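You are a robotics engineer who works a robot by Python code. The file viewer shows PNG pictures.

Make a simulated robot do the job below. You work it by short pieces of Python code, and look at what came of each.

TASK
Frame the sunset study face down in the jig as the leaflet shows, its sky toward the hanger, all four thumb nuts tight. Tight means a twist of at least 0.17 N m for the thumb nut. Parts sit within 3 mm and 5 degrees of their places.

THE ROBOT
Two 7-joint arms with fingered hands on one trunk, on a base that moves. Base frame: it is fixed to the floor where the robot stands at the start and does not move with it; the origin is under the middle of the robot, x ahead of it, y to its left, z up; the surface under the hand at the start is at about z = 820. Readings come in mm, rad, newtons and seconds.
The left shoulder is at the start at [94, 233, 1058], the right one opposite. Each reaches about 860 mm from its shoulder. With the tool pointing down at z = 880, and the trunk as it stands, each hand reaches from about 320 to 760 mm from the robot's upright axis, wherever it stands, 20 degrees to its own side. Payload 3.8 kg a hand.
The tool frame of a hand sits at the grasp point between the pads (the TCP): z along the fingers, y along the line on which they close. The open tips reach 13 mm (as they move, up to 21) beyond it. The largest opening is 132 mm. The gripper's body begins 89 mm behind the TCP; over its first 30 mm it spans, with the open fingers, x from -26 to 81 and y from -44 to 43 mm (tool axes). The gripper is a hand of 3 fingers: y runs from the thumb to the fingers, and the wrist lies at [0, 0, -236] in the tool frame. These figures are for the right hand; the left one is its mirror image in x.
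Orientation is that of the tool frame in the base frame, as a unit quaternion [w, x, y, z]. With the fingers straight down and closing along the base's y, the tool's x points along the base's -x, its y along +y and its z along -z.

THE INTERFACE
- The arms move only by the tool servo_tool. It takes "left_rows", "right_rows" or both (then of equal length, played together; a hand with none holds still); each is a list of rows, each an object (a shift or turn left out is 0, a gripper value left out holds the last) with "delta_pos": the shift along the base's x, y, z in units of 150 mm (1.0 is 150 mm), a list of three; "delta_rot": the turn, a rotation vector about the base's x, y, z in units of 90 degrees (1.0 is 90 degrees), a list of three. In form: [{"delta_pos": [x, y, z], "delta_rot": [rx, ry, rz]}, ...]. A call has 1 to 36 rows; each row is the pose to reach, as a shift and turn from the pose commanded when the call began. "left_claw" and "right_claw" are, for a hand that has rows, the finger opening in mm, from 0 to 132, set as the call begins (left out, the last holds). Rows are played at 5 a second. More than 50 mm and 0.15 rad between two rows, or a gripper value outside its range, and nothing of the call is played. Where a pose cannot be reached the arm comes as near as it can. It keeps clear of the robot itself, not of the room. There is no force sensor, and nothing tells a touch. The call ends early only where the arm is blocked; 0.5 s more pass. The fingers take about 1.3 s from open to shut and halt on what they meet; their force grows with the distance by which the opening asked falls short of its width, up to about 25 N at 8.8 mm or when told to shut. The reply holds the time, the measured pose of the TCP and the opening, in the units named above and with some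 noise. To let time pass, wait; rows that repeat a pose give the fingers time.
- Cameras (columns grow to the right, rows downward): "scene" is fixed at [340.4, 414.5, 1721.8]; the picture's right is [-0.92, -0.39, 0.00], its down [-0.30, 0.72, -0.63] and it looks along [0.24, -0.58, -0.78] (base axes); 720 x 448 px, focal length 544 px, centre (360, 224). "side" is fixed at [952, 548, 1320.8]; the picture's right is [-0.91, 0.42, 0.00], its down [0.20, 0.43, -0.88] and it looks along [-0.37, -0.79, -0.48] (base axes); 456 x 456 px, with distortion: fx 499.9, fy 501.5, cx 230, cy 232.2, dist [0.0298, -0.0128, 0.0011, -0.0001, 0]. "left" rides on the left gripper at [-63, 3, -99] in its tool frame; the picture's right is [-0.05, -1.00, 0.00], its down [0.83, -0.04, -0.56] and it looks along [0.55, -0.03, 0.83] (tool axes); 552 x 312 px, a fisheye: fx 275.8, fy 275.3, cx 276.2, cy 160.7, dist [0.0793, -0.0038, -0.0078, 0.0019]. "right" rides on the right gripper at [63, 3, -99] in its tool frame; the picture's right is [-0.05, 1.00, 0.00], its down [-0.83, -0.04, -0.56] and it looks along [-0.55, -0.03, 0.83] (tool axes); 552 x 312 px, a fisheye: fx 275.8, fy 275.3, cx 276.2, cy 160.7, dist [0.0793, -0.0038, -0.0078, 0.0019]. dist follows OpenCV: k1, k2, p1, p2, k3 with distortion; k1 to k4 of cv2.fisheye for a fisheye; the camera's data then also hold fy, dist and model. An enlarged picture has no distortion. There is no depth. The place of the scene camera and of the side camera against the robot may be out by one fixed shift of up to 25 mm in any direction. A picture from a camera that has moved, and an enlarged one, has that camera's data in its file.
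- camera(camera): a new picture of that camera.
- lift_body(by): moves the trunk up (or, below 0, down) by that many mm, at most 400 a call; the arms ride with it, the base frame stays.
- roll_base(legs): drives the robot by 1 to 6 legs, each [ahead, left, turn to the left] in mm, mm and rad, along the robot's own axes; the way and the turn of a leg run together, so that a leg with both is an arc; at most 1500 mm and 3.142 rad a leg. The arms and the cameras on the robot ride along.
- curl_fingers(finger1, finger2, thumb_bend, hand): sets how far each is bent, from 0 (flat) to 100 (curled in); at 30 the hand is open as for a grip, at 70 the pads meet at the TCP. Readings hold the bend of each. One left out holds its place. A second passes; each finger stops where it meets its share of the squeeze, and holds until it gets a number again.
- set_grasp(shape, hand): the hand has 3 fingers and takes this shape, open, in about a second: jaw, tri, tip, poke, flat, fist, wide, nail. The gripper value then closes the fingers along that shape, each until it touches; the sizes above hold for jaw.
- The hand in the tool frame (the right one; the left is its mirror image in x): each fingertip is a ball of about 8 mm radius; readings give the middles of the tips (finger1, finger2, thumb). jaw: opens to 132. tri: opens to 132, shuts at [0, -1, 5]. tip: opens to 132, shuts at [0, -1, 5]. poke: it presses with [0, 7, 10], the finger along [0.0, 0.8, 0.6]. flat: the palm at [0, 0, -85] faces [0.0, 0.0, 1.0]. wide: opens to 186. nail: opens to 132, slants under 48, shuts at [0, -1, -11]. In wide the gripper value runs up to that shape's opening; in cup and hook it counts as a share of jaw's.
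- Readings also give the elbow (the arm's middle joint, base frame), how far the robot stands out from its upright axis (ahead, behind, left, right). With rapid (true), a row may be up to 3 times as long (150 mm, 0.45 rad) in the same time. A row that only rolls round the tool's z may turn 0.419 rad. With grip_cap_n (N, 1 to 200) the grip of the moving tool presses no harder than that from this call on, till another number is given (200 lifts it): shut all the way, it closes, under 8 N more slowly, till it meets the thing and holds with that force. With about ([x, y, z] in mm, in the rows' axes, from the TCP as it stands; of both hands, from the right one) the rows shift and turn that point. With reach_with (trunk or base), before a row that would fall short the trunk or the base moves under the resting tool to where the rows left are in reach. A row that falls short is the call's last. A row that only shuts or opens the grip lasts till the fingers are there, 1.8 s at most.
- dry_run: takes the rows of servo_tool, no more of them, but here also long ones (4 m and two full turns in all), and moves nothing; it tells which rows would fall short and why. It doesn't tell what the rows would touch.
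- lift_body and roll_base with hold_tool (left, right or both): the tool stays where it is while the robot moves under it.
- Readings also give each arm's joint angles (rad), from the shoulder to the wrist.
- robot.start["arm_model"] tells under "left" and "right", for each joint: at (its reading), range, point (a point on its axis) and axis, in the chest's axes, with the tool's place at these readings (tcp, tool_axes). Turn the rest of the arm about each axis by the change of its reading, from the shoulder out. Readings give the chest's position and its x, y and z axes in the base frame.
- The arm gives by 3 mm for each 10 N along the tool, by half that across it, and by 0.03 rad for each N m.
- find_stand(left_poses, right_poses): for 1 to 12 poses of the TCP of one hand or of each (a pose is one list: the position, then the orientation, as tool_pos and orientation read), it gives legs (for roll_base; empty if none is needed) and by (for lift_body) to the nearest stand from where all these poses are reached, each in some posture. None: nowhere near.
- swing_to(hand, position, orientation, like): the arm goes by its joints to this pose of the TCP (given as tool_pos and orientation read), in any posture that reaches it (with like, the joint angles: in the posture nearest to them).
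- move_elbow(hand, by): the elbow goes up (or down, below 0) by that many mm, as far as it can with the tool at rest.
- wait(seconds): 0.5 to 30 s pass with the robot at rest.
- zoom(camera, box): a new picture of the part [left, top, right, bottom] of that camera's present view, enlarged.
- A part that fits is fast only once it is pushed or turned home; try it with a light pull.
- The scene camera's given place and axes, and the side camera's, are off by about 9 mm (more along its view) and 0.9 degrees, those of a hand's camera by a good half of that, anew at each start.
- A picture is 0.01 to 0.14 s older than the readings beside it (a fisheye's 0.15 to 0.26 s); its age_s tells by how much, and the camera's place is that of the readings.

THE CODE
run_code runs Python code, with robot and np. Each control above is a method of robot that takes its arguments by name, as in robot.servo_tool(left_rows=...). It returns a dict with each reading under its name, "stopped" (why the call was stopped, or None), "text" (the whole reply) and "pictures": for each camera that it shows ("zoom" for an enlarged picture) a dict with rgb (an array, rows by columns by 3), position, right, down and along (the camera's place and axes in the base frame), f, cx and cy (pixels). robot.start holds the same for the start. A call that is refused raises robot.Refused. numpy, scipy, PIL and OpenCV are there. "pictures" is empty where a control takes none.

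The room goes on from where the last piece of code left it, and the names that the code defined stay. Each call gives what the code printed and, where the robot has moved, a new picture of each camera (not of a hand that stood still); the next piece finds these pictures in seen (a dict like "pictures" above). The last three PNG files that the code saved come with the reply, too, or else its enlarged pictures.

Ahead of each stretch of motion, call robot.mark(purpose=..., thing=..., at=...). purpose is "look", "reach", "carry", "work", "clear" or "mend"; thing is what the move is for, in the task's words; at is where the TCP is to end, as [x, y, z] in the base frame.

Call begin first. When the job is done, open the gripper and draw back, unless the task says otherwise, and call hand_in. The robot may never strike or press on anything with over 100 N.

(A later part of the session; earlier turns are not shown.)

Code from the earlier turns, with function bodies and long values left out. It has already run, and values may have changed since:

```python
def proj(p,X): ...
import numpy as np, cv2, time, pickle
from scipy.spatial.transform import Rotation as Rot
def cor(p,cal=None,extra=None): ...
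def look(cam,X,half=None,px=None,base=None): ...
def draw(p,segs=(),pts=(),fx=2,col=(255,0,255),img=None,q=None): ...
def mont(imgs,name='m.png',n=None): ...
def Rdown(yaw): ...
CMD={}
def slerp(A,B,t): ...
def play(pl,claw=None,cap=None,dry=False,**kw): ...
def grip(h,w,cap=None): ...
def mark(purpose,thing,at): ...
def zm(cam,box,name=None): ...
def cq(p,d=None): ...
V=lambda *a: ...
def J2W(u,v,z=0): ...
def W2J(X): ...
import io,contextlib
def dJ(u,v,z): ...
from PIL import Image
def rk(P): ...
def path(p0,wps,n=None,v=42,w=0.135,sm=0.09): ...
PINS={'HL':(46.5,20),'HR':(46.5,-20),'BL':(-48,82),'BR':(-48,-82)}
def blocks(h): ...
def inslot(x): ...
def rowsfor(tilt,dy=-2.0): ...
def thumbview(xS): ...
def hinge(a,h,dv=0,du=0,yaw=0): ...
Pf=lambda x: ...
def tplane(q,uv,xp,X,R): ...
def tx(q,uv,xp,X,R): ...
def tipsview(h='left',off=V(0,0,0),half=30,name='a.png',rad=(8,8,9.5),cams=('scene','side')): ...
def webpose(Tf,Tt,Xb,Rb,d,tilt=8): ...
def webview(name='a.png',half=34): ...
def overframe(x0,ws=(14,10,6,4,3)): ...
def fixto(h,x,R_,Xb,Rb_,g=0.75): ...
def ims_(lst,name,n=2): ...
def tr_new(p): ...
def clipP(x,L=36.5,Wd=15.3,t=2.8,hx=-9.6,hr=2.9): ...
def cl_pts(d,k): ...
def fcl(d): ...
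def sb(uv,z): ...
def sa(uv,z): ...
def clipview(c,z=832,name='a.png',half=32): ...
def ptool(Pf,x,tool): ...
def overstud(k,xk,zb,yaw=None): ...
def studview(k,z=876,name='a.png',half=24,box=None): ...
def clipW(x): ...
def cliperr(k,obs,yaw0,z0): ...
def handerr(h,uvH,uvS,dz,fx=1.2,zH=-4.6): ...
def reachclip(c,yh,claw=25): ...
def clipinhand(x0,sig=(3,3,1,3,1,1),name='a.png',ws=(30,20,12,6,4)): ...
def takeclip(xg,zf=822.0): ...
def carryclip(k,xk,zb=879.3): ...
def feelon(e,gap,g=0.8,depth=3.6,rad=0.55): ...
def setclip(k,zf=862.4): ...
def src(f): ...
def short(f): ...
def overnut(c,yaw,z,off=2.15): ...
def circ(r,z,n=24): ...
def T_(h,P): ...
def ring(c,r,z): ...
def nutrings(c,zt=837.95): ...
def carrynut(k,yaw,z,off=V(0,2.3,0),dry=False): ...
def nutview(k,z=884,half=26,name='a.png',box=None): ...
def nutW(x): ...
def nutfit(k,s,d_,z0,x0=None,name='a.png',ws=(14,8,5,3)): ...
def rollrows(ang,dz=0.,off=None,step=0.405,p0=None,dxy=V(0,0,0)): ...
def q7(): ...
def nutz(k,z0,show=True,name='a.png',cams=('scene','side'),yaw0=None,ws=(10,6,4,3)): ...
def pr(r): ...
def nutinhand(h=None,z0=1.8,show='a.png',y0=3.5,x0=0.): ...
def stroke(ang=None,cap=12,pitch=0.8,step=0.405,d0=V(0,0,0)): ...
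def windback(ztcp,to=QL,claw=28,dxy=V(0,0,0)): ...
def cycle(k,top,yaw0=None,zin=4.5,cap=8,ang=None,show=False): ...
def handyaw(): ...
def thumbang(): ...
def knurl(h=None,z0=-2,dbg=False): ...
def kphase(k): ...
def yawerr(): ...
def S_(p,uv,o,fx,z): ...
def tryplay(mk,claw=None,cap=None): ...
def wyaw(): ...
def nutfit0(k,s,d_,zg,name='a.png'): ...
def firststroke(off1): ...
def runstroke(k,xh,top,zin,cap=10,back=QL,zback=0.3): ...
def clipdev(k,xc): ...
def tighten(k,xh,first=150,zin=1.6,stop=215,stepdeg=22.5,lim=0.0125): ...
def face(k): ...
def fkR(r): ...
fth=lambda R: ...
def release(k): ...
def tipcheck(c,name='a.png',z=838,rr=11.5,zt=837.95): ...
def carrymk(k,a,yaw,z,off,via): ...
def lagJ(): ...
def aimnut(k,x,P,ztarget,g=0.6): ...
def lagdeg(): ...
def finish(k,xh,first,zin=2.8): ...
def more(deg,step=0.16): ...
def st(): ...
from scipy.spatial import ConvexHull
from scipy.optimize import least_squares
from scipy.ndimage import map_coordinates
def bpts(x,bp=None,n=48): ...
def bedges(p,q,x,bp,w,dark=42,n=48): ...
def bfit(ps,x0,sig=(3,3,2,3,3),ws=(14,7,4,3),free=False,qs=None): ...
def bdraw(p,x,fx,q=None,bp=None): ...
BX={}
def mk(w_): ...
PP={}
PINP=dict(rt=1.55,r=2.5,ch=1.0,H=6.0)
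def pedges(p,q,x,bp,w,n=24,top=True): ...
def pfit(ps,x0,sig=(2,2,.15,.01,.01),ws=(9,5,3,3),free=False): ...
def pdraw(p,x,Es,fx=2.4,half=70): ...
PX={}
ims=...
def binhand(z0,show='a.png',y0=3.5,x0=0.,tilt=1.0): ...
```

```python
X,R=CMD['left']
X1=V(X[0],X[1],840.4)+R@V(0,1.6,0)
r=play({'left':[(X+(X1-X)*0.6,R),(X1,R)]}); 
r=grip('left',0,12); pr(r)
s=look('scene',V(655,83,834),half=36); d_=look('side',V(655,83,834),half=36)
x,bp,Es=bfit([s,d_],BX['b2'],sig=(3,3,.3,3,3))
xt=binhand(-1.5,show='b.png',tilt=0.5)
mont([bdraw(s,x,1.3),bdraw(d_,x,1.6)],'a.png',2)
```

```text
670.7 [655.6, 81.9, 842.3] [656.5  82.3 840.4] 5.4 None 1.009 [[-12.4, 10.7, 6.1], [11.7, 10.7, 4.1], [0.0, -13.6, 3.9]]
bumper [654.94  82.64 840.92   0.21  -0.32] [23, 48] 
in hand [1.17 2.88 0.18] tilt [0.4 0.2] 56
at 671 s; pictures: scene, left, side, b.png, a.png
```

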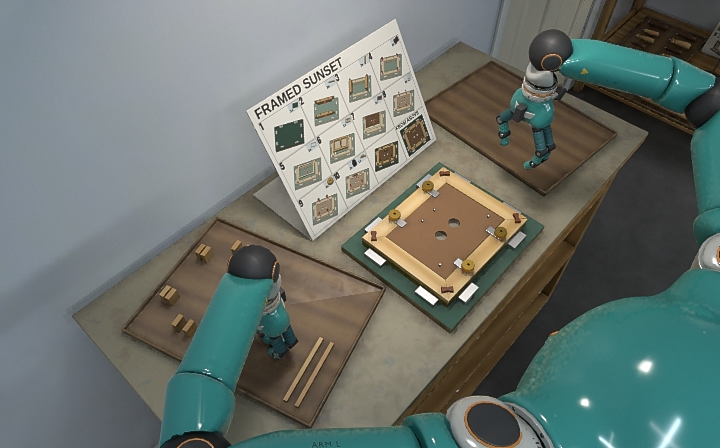

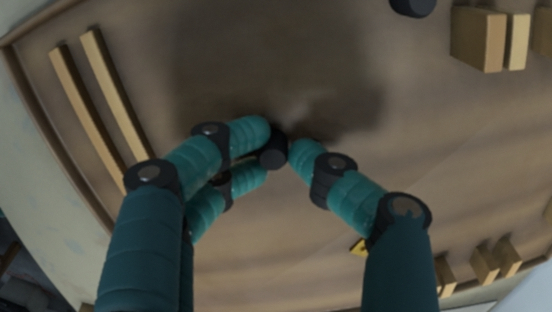

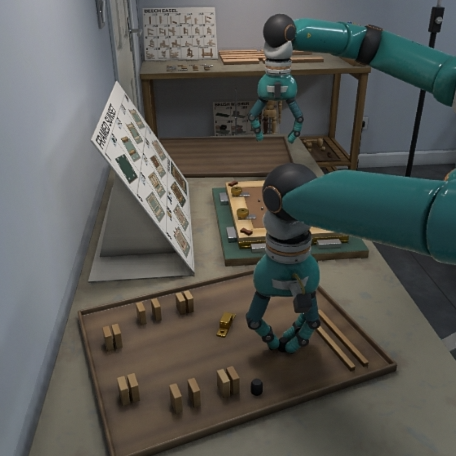

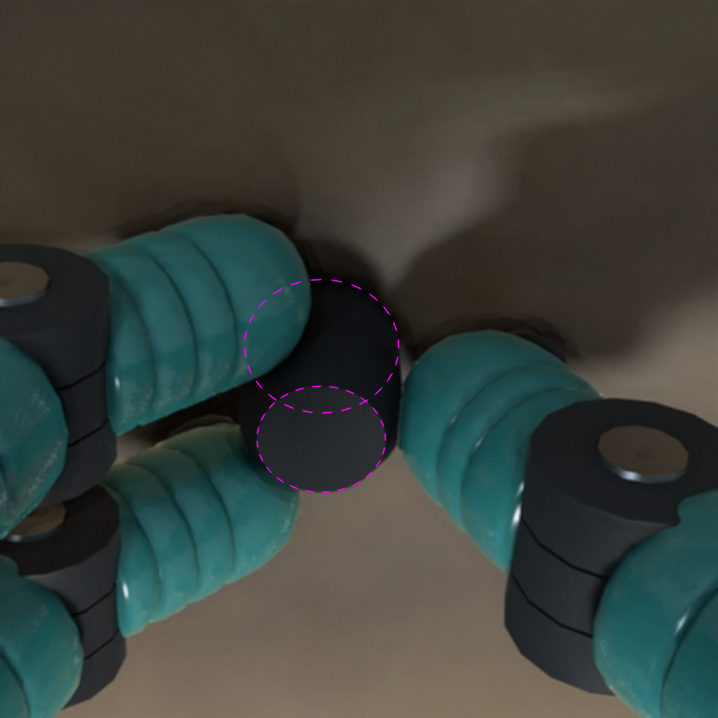

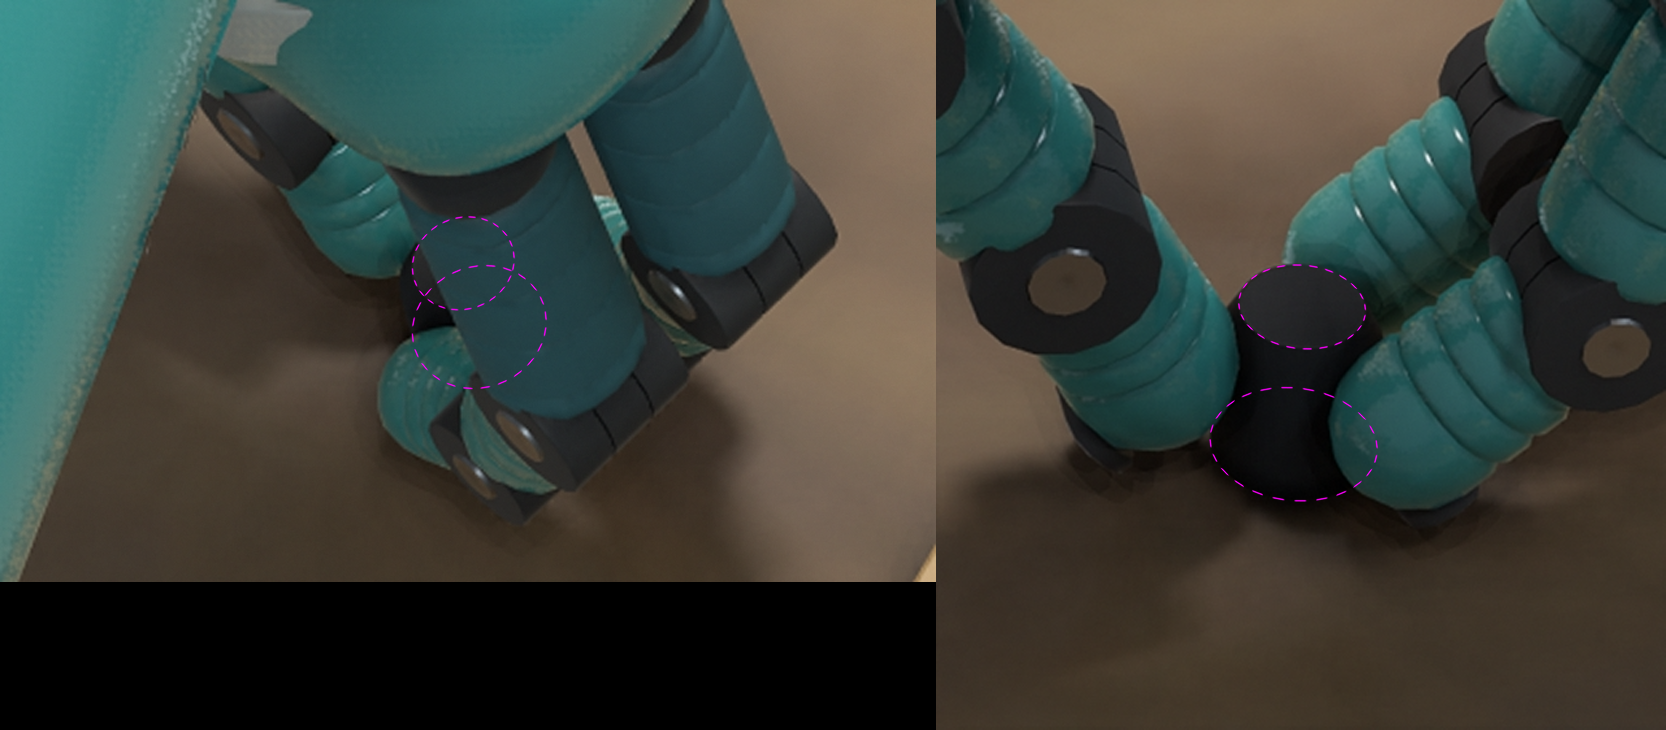

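```python
X,R=CMD['left']
Rn=Rdown(84); offb=V(0.6,1.2,0)
T=(np.r_[PX['BR'][:2],890.5]-Rn@offb,Rn)
mark('carry','bumper',T[0]+V(0,0,-10))
def mk(w_):
    S=(X+V(0,0,12),R)
    wp=[(X+V(0,-4,45),R),(J2W(35,250,914),slerp(R,Rn,0.3)),(T[0]+dJ(4,35,0)+V(0,0,20),Rn),(T[0]+V(0,0,9),Rn),T]
    rows=path(S,wp); return [(X+V(0,0,4),R),S]+path(S,wp,n=len(rows)+1)
print(dJ(4,35,0))
r=tryplay(mk); pr(r)
def bcheck(k,ztop,name='a.png',x0=None,sig=(3,3,3,2,2)):
    c=np.r_[PX[k][:2],ztop-10]
    s=look('scene',c,half=30); d_=look('side',c,half=30)
    x,bp,Es=bfit([s,d_],np.r_[PX[k][:2],ztop,0,0] if x0 is None else x0,sig=sig,ws=(24,14,7,4,3))
    bot=x[:3]+Rot.from_rotvec(np.radians([x[3],x[4],0])).as_matrix()@V(0,0,-17)
    e=W2J(bot)-W2J(PX[k][:3]); print('bottom vs pin tip (u,v,z)',np.round(e,2),'lag',lagJ())
    ims=[]
    for p,fx in ((s,1.3),(d_,1.7)):
        P=bpts(x); sg=[(P[i*48+j],P[i*48+(j+1)%48]) for i in (0,2) for j in range(0,48,2)]
        ims.append(draw(p,sg+ring(PX[k][:3],2.5,862.55),fx=fx,q=cq(p)))
    mont(ims,name,2); return x,e,(s,d_)
xb,e,ps=bcheck('BR',889.5)
```

```text
[15.54 31.62  0.  ]
rows 18 w 0.3
674.8 [378.8, -332.0, 891.8] [ 377.  -333.7  890.5] 5.7 None 1.927 [[-11.6, 9.3, 5.0], [11.6, 11.5, 5.2], [0.3, -12.0, 4.1]]
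bumper [ 376.32 -332.77  890.09   -1.22   -2.37] [56, 60] 
bottom vs pin tip (u,v,z) [0.86 1.38 4.51] lag [1.13 2.17 1.3 ]
at 675 s; pictures: scene, left, side, a.png
```

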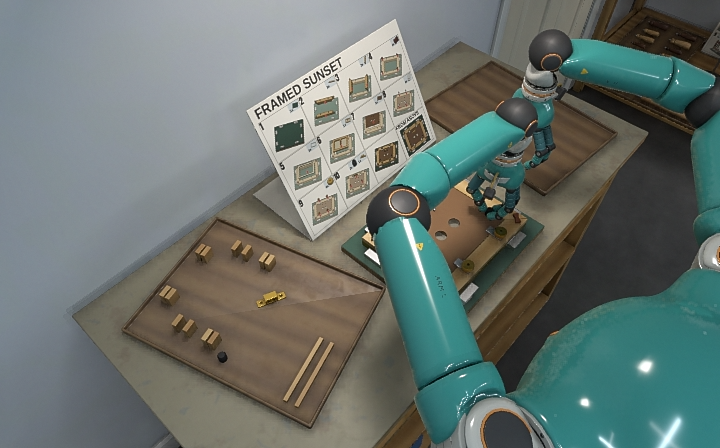

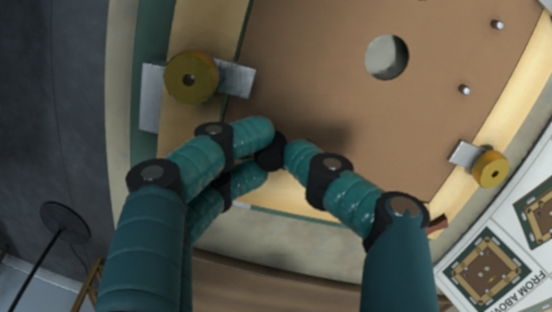

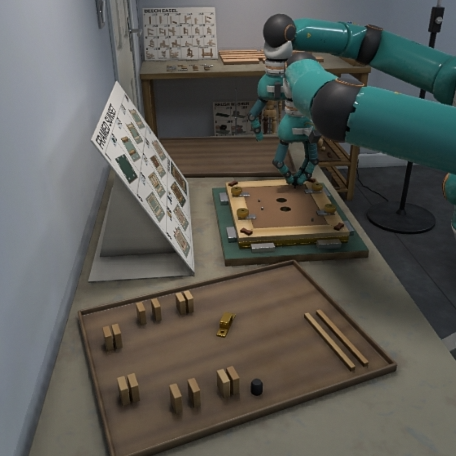

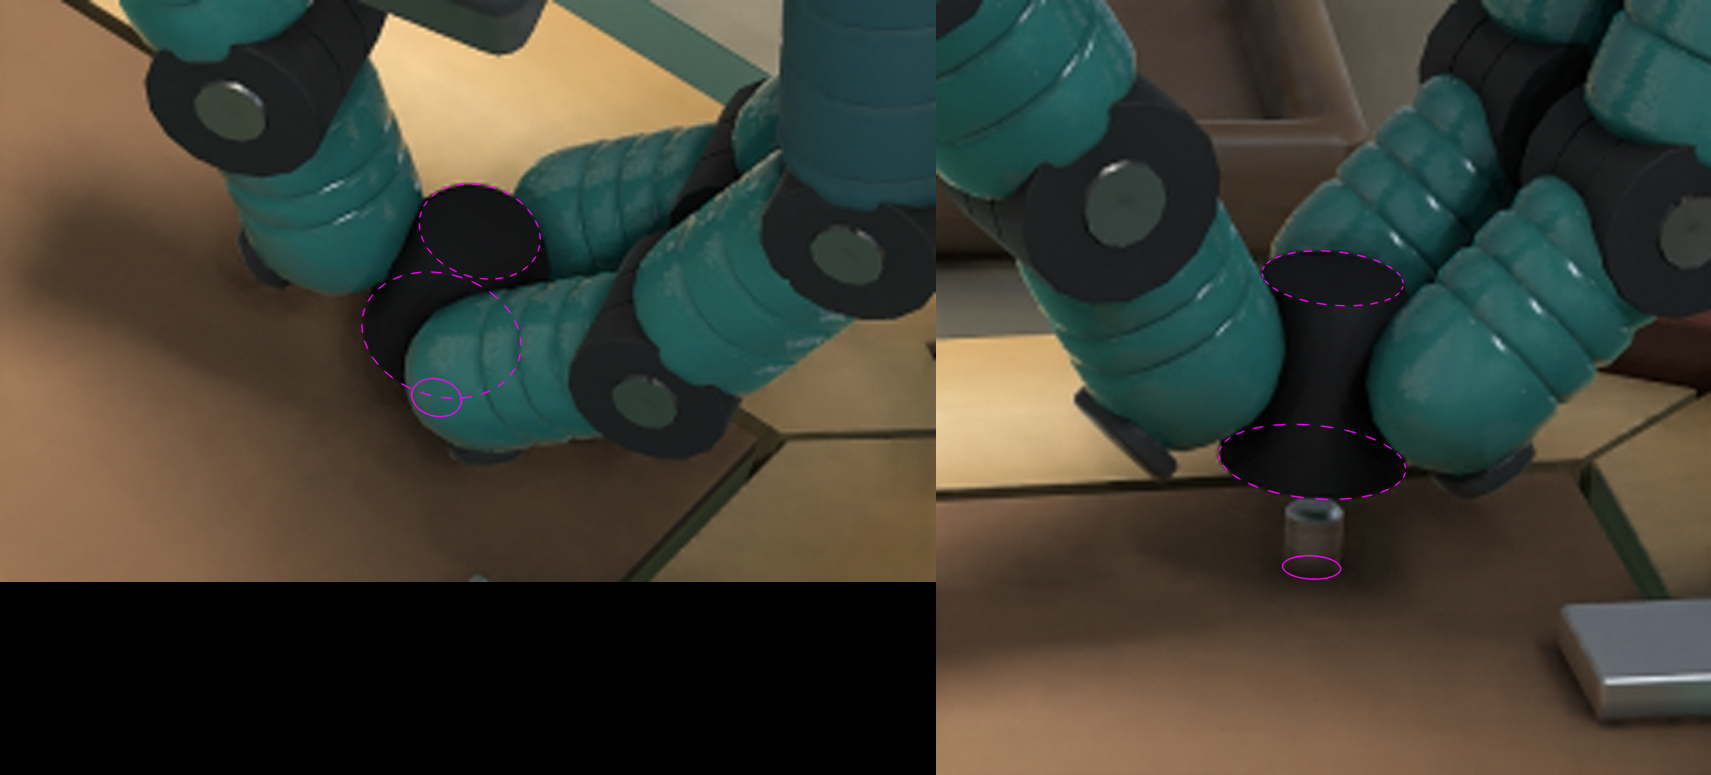

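```python
def nudge(e,gap,k=0.7,n=2):
    X,R=CMD['left']; c=-(e-k*lagJ()); d=dJ(c[0],c[1],c[2]+gap)
    r=play({'left':[(X+d*(i+1)/n,R) for i in range(n)]+[(X+d,R)]}); pr(r); return r
nudge(e,1.0)
xb,e,ps=bcheck('BR',886.5,x0=np.r_[PX['BR'][:2],886.6,-1,-2])
```

```text
675.5 [378.6, -334.1, 889.2] [ 377.  -333.5  887.9] 5.7 None 1.929 [[-11.6, 9.3, 5.0], [11.6, 11.5, 5.2], [0.3, -12.0, 4.1]]
bumper [ 375.12 -333.08  888.14   -1.42   -2.45] [57, 61] 
bottom vs pin tip (u,v,z) [-0.12  0.63  2.56] lag [ 1.72 -0.01  1.3 ]
at 676 s; pictures: scene, side, a.png
```

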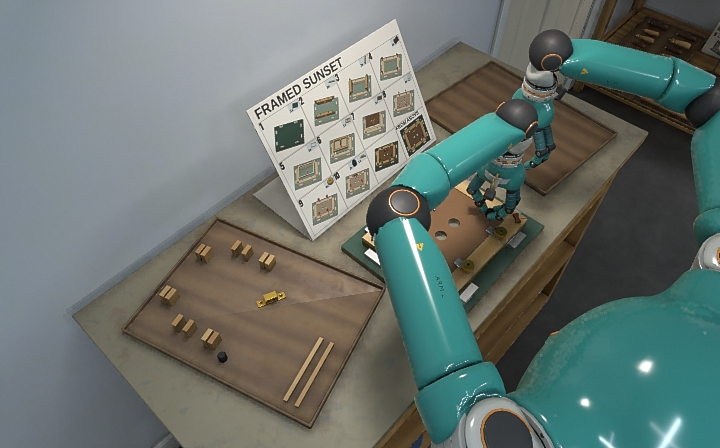

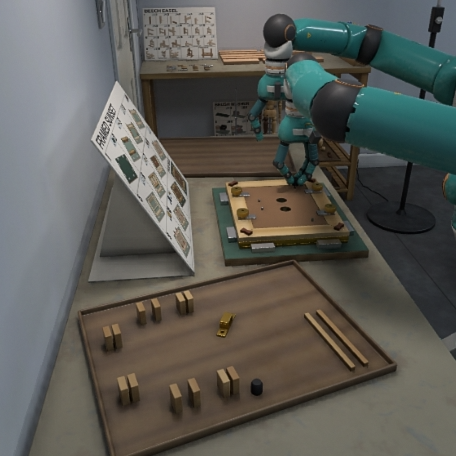

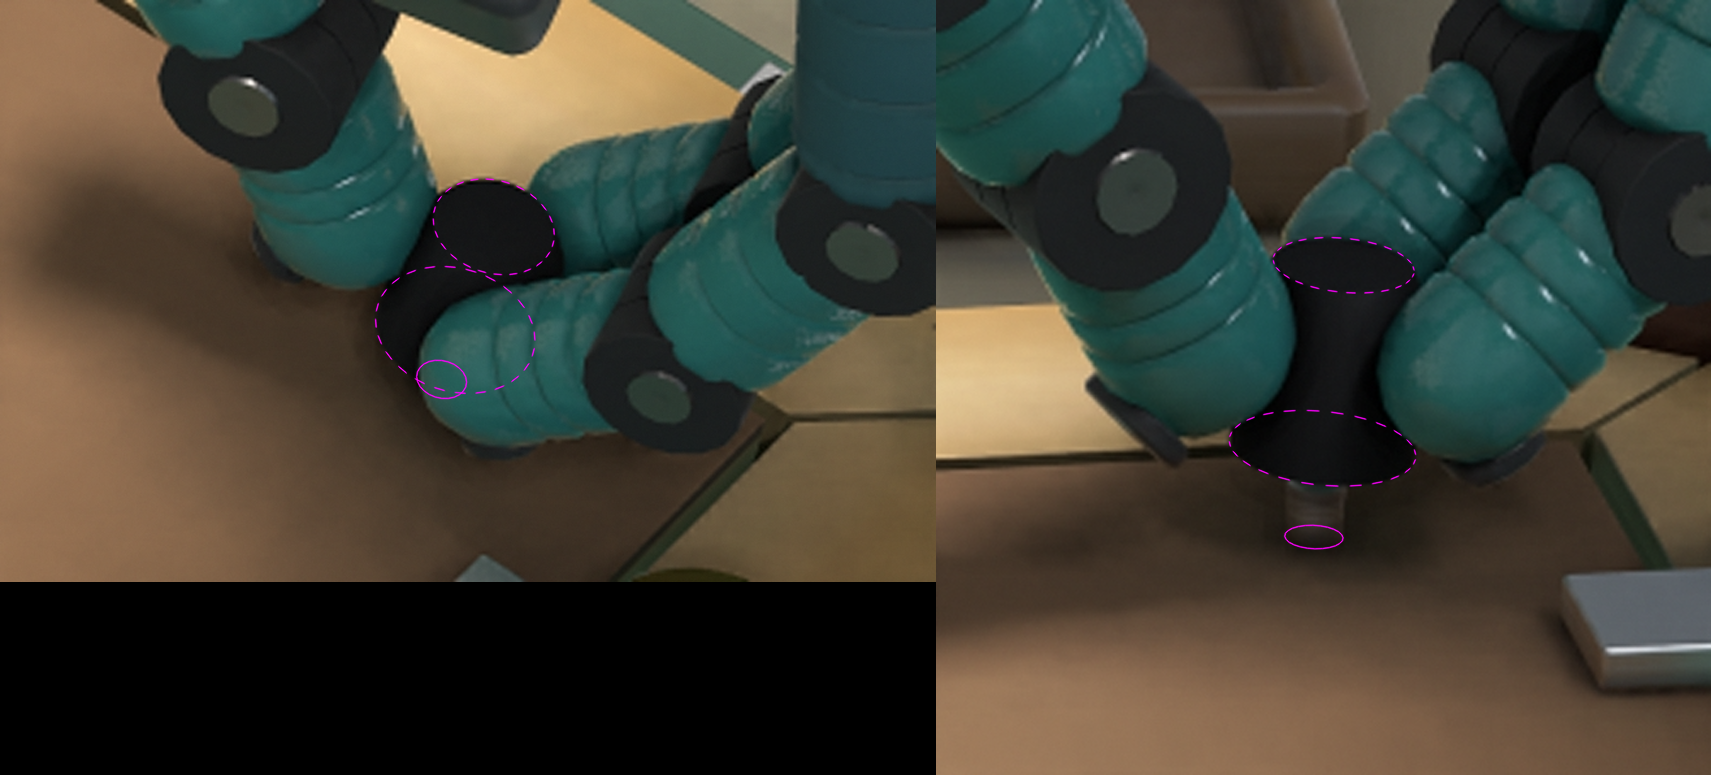

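```python
X,R=CMD['left']
d=dJ(0.1,-0.45,0)
r=play({'left':[(X+d+V(0,0,-z),R) for z in (1.3,2.8,4.3,5.6)]}); pr(r)
xb,e,ps=bcheck('BR',883,x0=np.r_[PX['BR'][:2],882.8,-1,-2])
```

```text
676.6 [377.3, -334.2, 883.0] [ 376.9 -334.   882.3] 5.7 None 1.93 [[-11.6, 9.3, 5.0], [11.6, 11.5, 5.2], [0.3, -12.0, 4.1]]
bumper [ 374.03 -334.2   881.86   -0.96   -3.17] [57, 46] 
bottom vs pin tip (u,v,z) [-0.62 -0.59 -3.71] lag [ 0.43 -0.09  0.7 ]
at 677 s; pictures: scene, left, side, a.png
```

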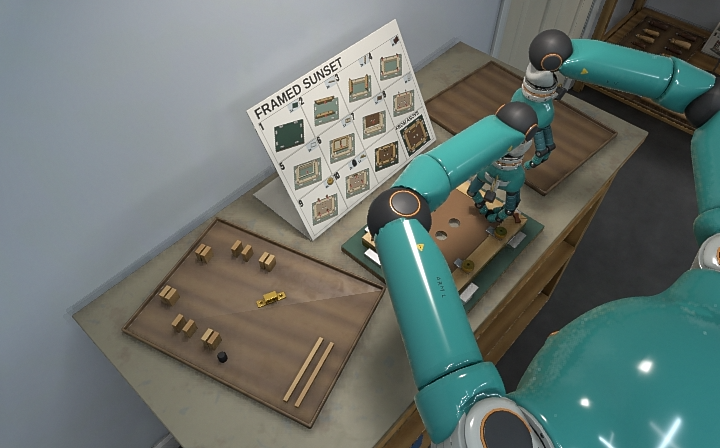

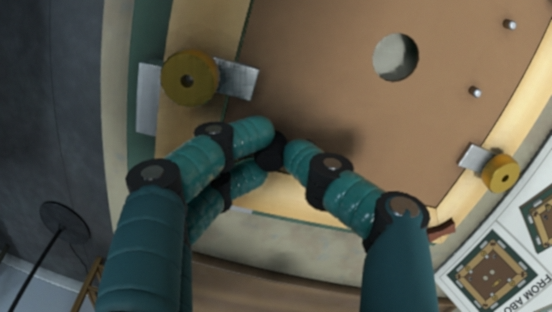

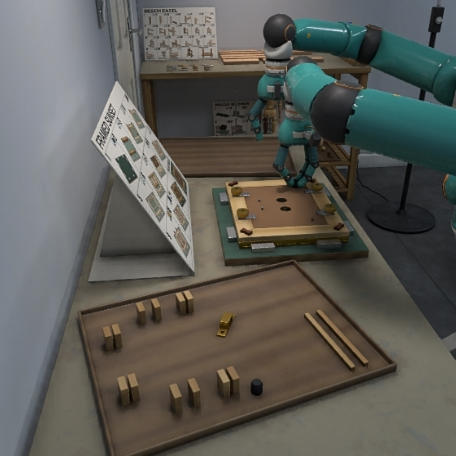

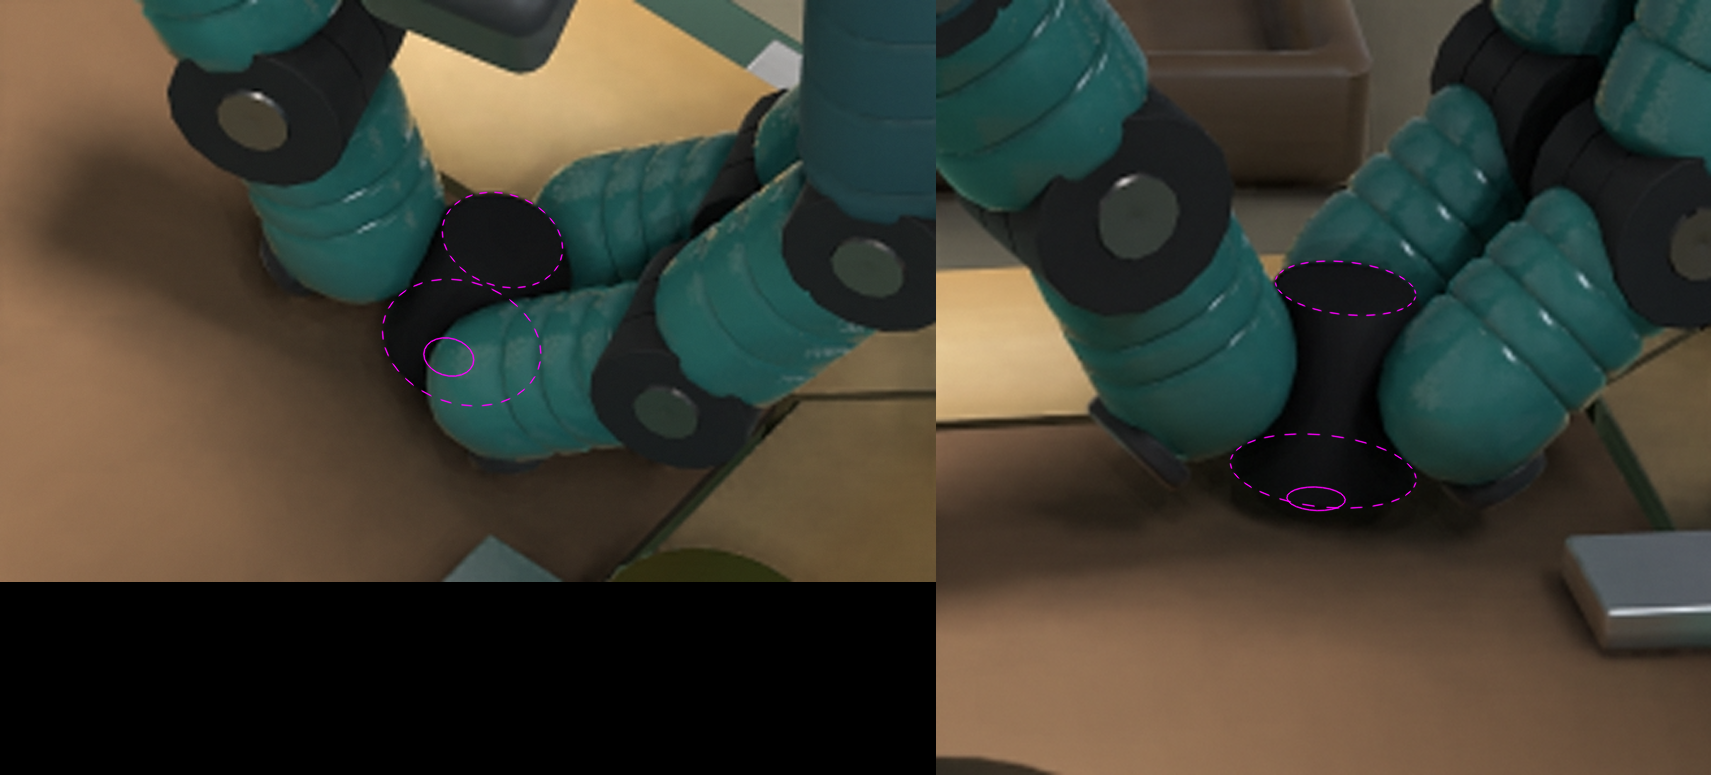

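```python
X,R=CMD['left']
mark('work','bumper',X+V(0,0,-3))
d=dJ(0.9,0.6,0)
r=play({'left':[(X+d*t+V(0,0,-z),R) for t,z in ((0.6,1.3),(1,2.7),(1,4.0),(1,5.0))]}); pr(r)
xb,e,ps=bcheck('BR',880,x0=np.r_[PX['BR'][:2],879.7,0,-1])
```

```text
677.9 [377.5, -333.6, 879.5] [ 378.  -333.7  877.3] 5.8 None 1.93 [[-11.6, 7.9, 5.9], [12.0, 9.9, 5.2], [0.3, -12.0, 4.1]]
bumper [ 375.14 -334.22  879.55   -0.41   -0.23] [55, 53] 
bottom vs pin tip (u,v,z) [-0.44 -0.38 -6.05] lag [-0.49 -0.06  2.2 ]
at 678 s; pictures: scene, side, a.png
```

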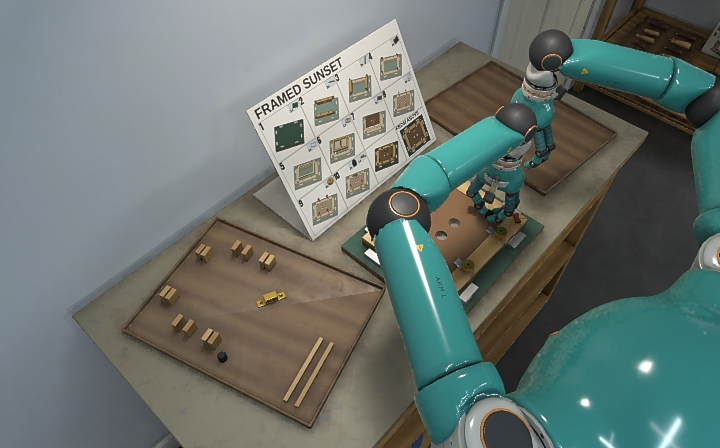

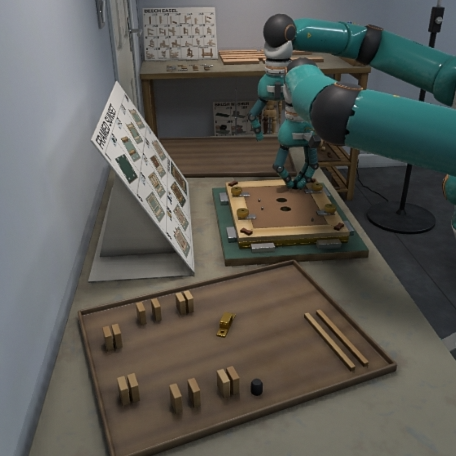

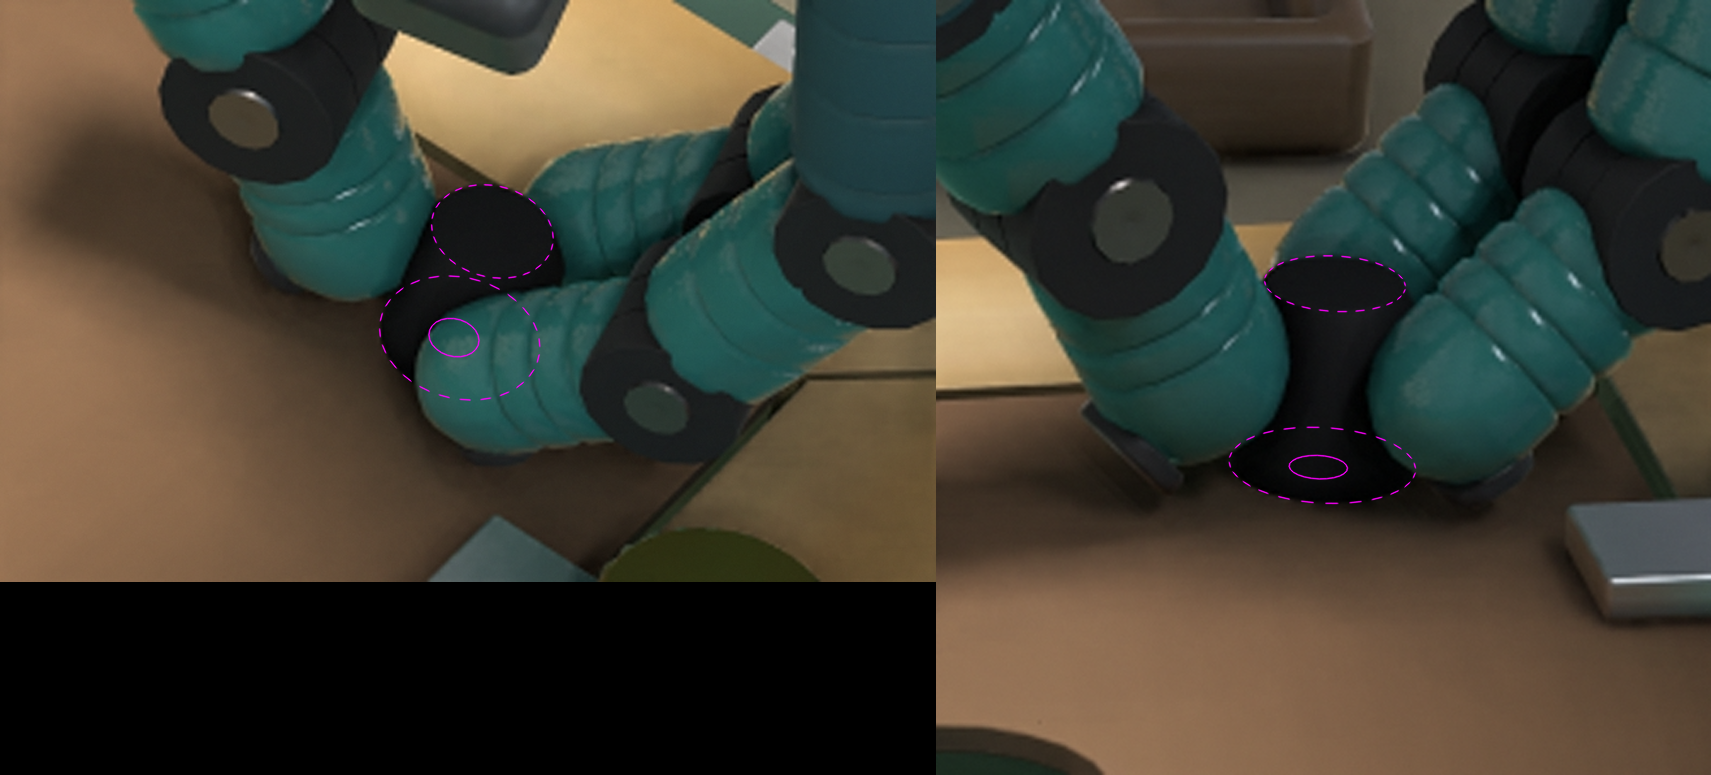

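```python
X,R=CMD['left']
r=play({'left':[(X+V(0,0,z),R) for z in (2.2,4.2)]}); pr(r)
xb,e,ps=bcheck('BR',880,x0=np.r_[PX['BR'][:2],880,0,0])
```

```text
678.8 [379.0, -334.1, 882.2] [ 378.  -333.7  881.5] 4.7 None 1.925 [[-11.6, 7.9, 5.9], [12.0, 9.9, 5.2], [0.8, -12.8, 4.4]]
bumper [ 376.09 -334.34  879.98   -0.15   -0.09] [55, 51] 
bottom vs pin tip (u,v,z) [ 0.43 -0.11 -5.62] lag [ 1.09 -0.03  0.7 ]
at 679 s; pictures: scene, side, a.png
```

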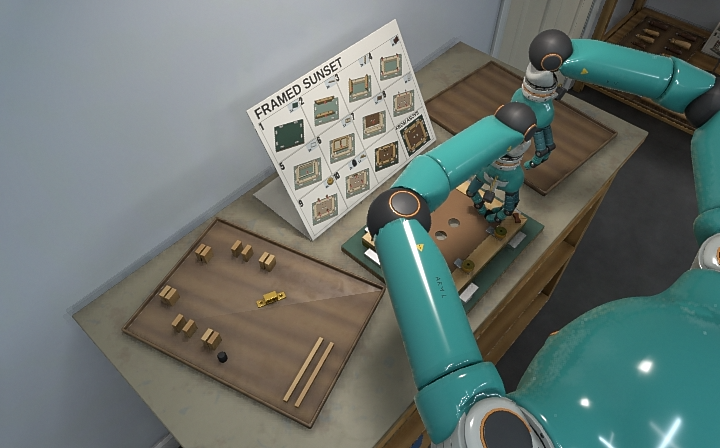

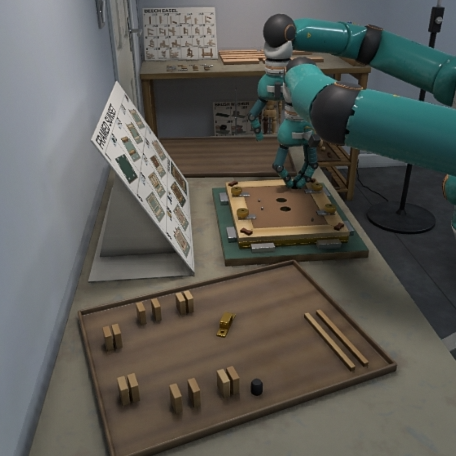

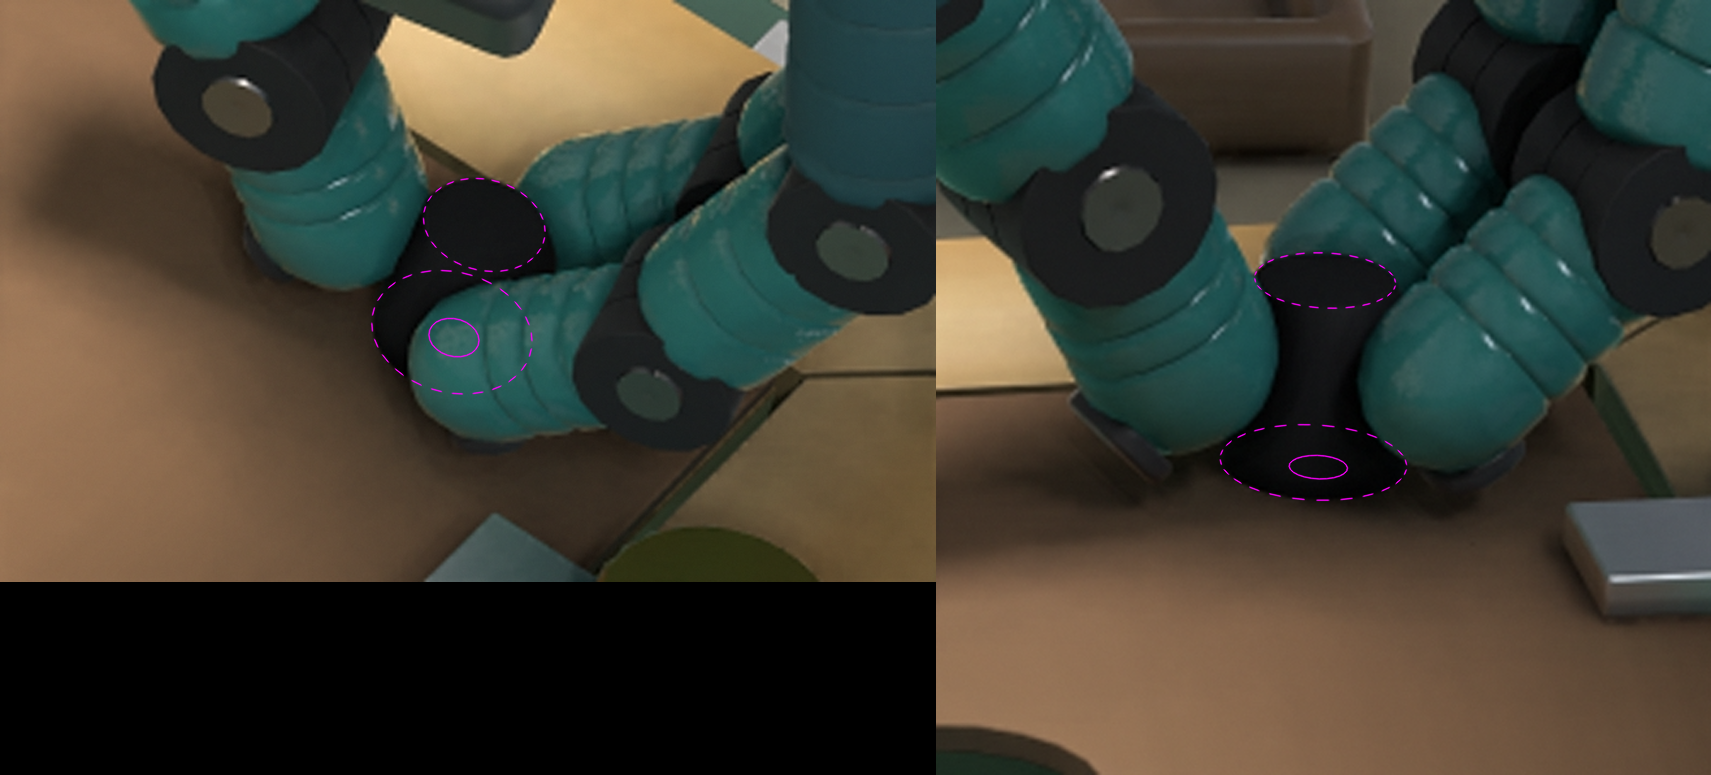

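```python
X,R=CMD['left']
r=play({'left':[(X+dJ(-0.4,0,z),R) for z in (1.0,2.0)]}); pr(r)
xb,e,ps=bcheck('BR',880,x0=np.r_[PX['BR'][:2],881,0,0])
```

```text
679.6 [377.7, -334.0, 882.1] [ 377.6 -333.6  883.5] 5.3 None 1.929 [[-11.6, 7.9, 5.9], [12.0, 9.9, 5.2], [0.8, -11.7, 3.8]]
bumper [ 375.68 -334.17  881.56   -0.37    0.36] [55, 51] 
bottom vs pin tip (u,v,z) [-0.12 -0.2  -4.04] lag [ 0.24 -0.37 -1.4 ]
at 680 s; pictures: scene, side, a.png
```

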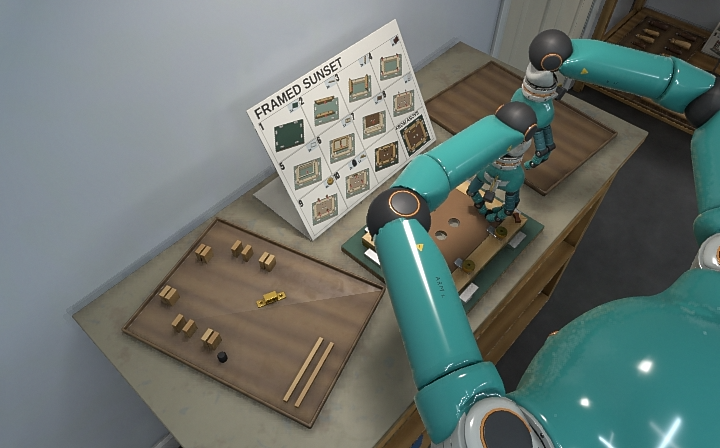

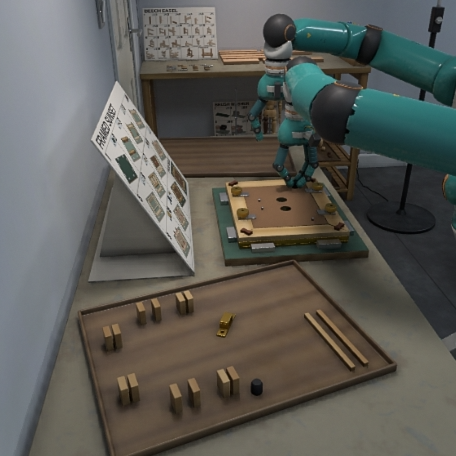

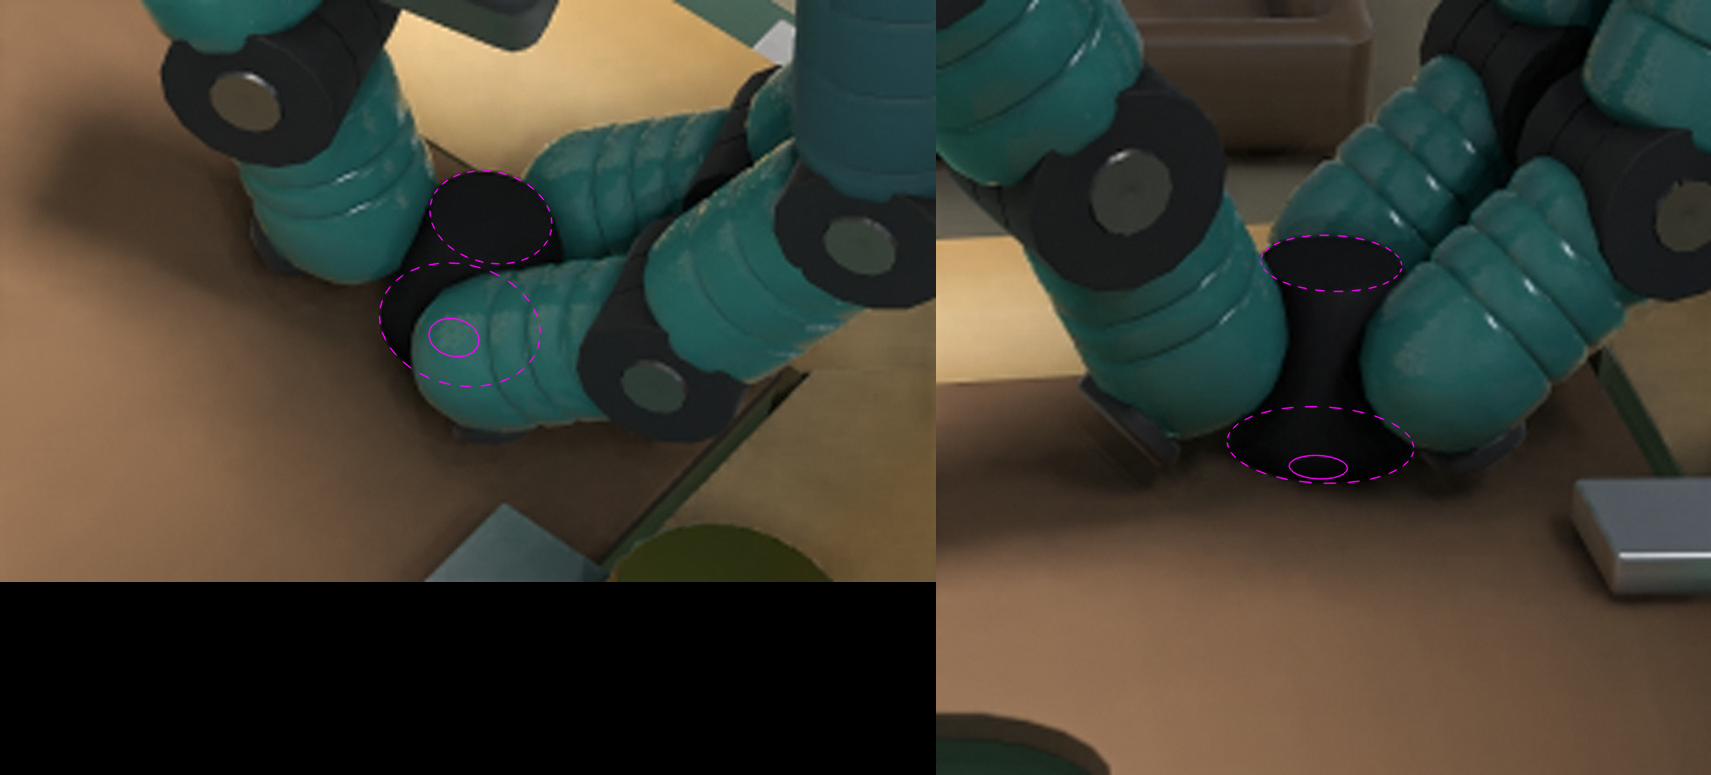

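```python
X,R=CMD['left']
r=play({'left':[(X+dJ(0,0,z),R) for z in (-1.3,-2.6,-3.8)]}); pr(r)
mark('clear','bumper',X+V(0,0,35))
r=grip('left',22,200); pr(r)
xb,e,ps=bcheck('BR',880,x0=np.r_[PX['BR'][:2],879.6,0,0])
s=look('scene',V(752,125,838),half=50); d_=look('side',V(752,125,838),half=50); HB=(s,d_)
mont([draw(s,[],fx=1.3,q=cq(s)),draw(d_,[],fx=1.6,q=cq(d_))],'b.png',2)
```

```text
680.7 [377.5, -334.2, 880.3] [ 377.6 -333.6  879.7] 5.5 None 1.93 [[-11.6, 7.9, 5.9], [12.0, 9.9, 5.2], [0.8, -11.7, 3.8]]
681.8 [377.3, -334.2, 880.6] [ 377.6 -333.6  879.7] 21.7 None 1.93 [[-11.9, 20.3, 4.9], [12.6, 18.8, 4.7], [0.2, -19.8, 3.8]]
bumper [ 375.42 -334.13  879.67   -0.08    0.07] [75, 75] 
bottom vs pin tip (u,v,z) [-0.32 -0.13 -5.93] lag [-0.07 -0.69  0.9 ]
at 682 s; pictures: scene, left, side, a.png, b.png
```

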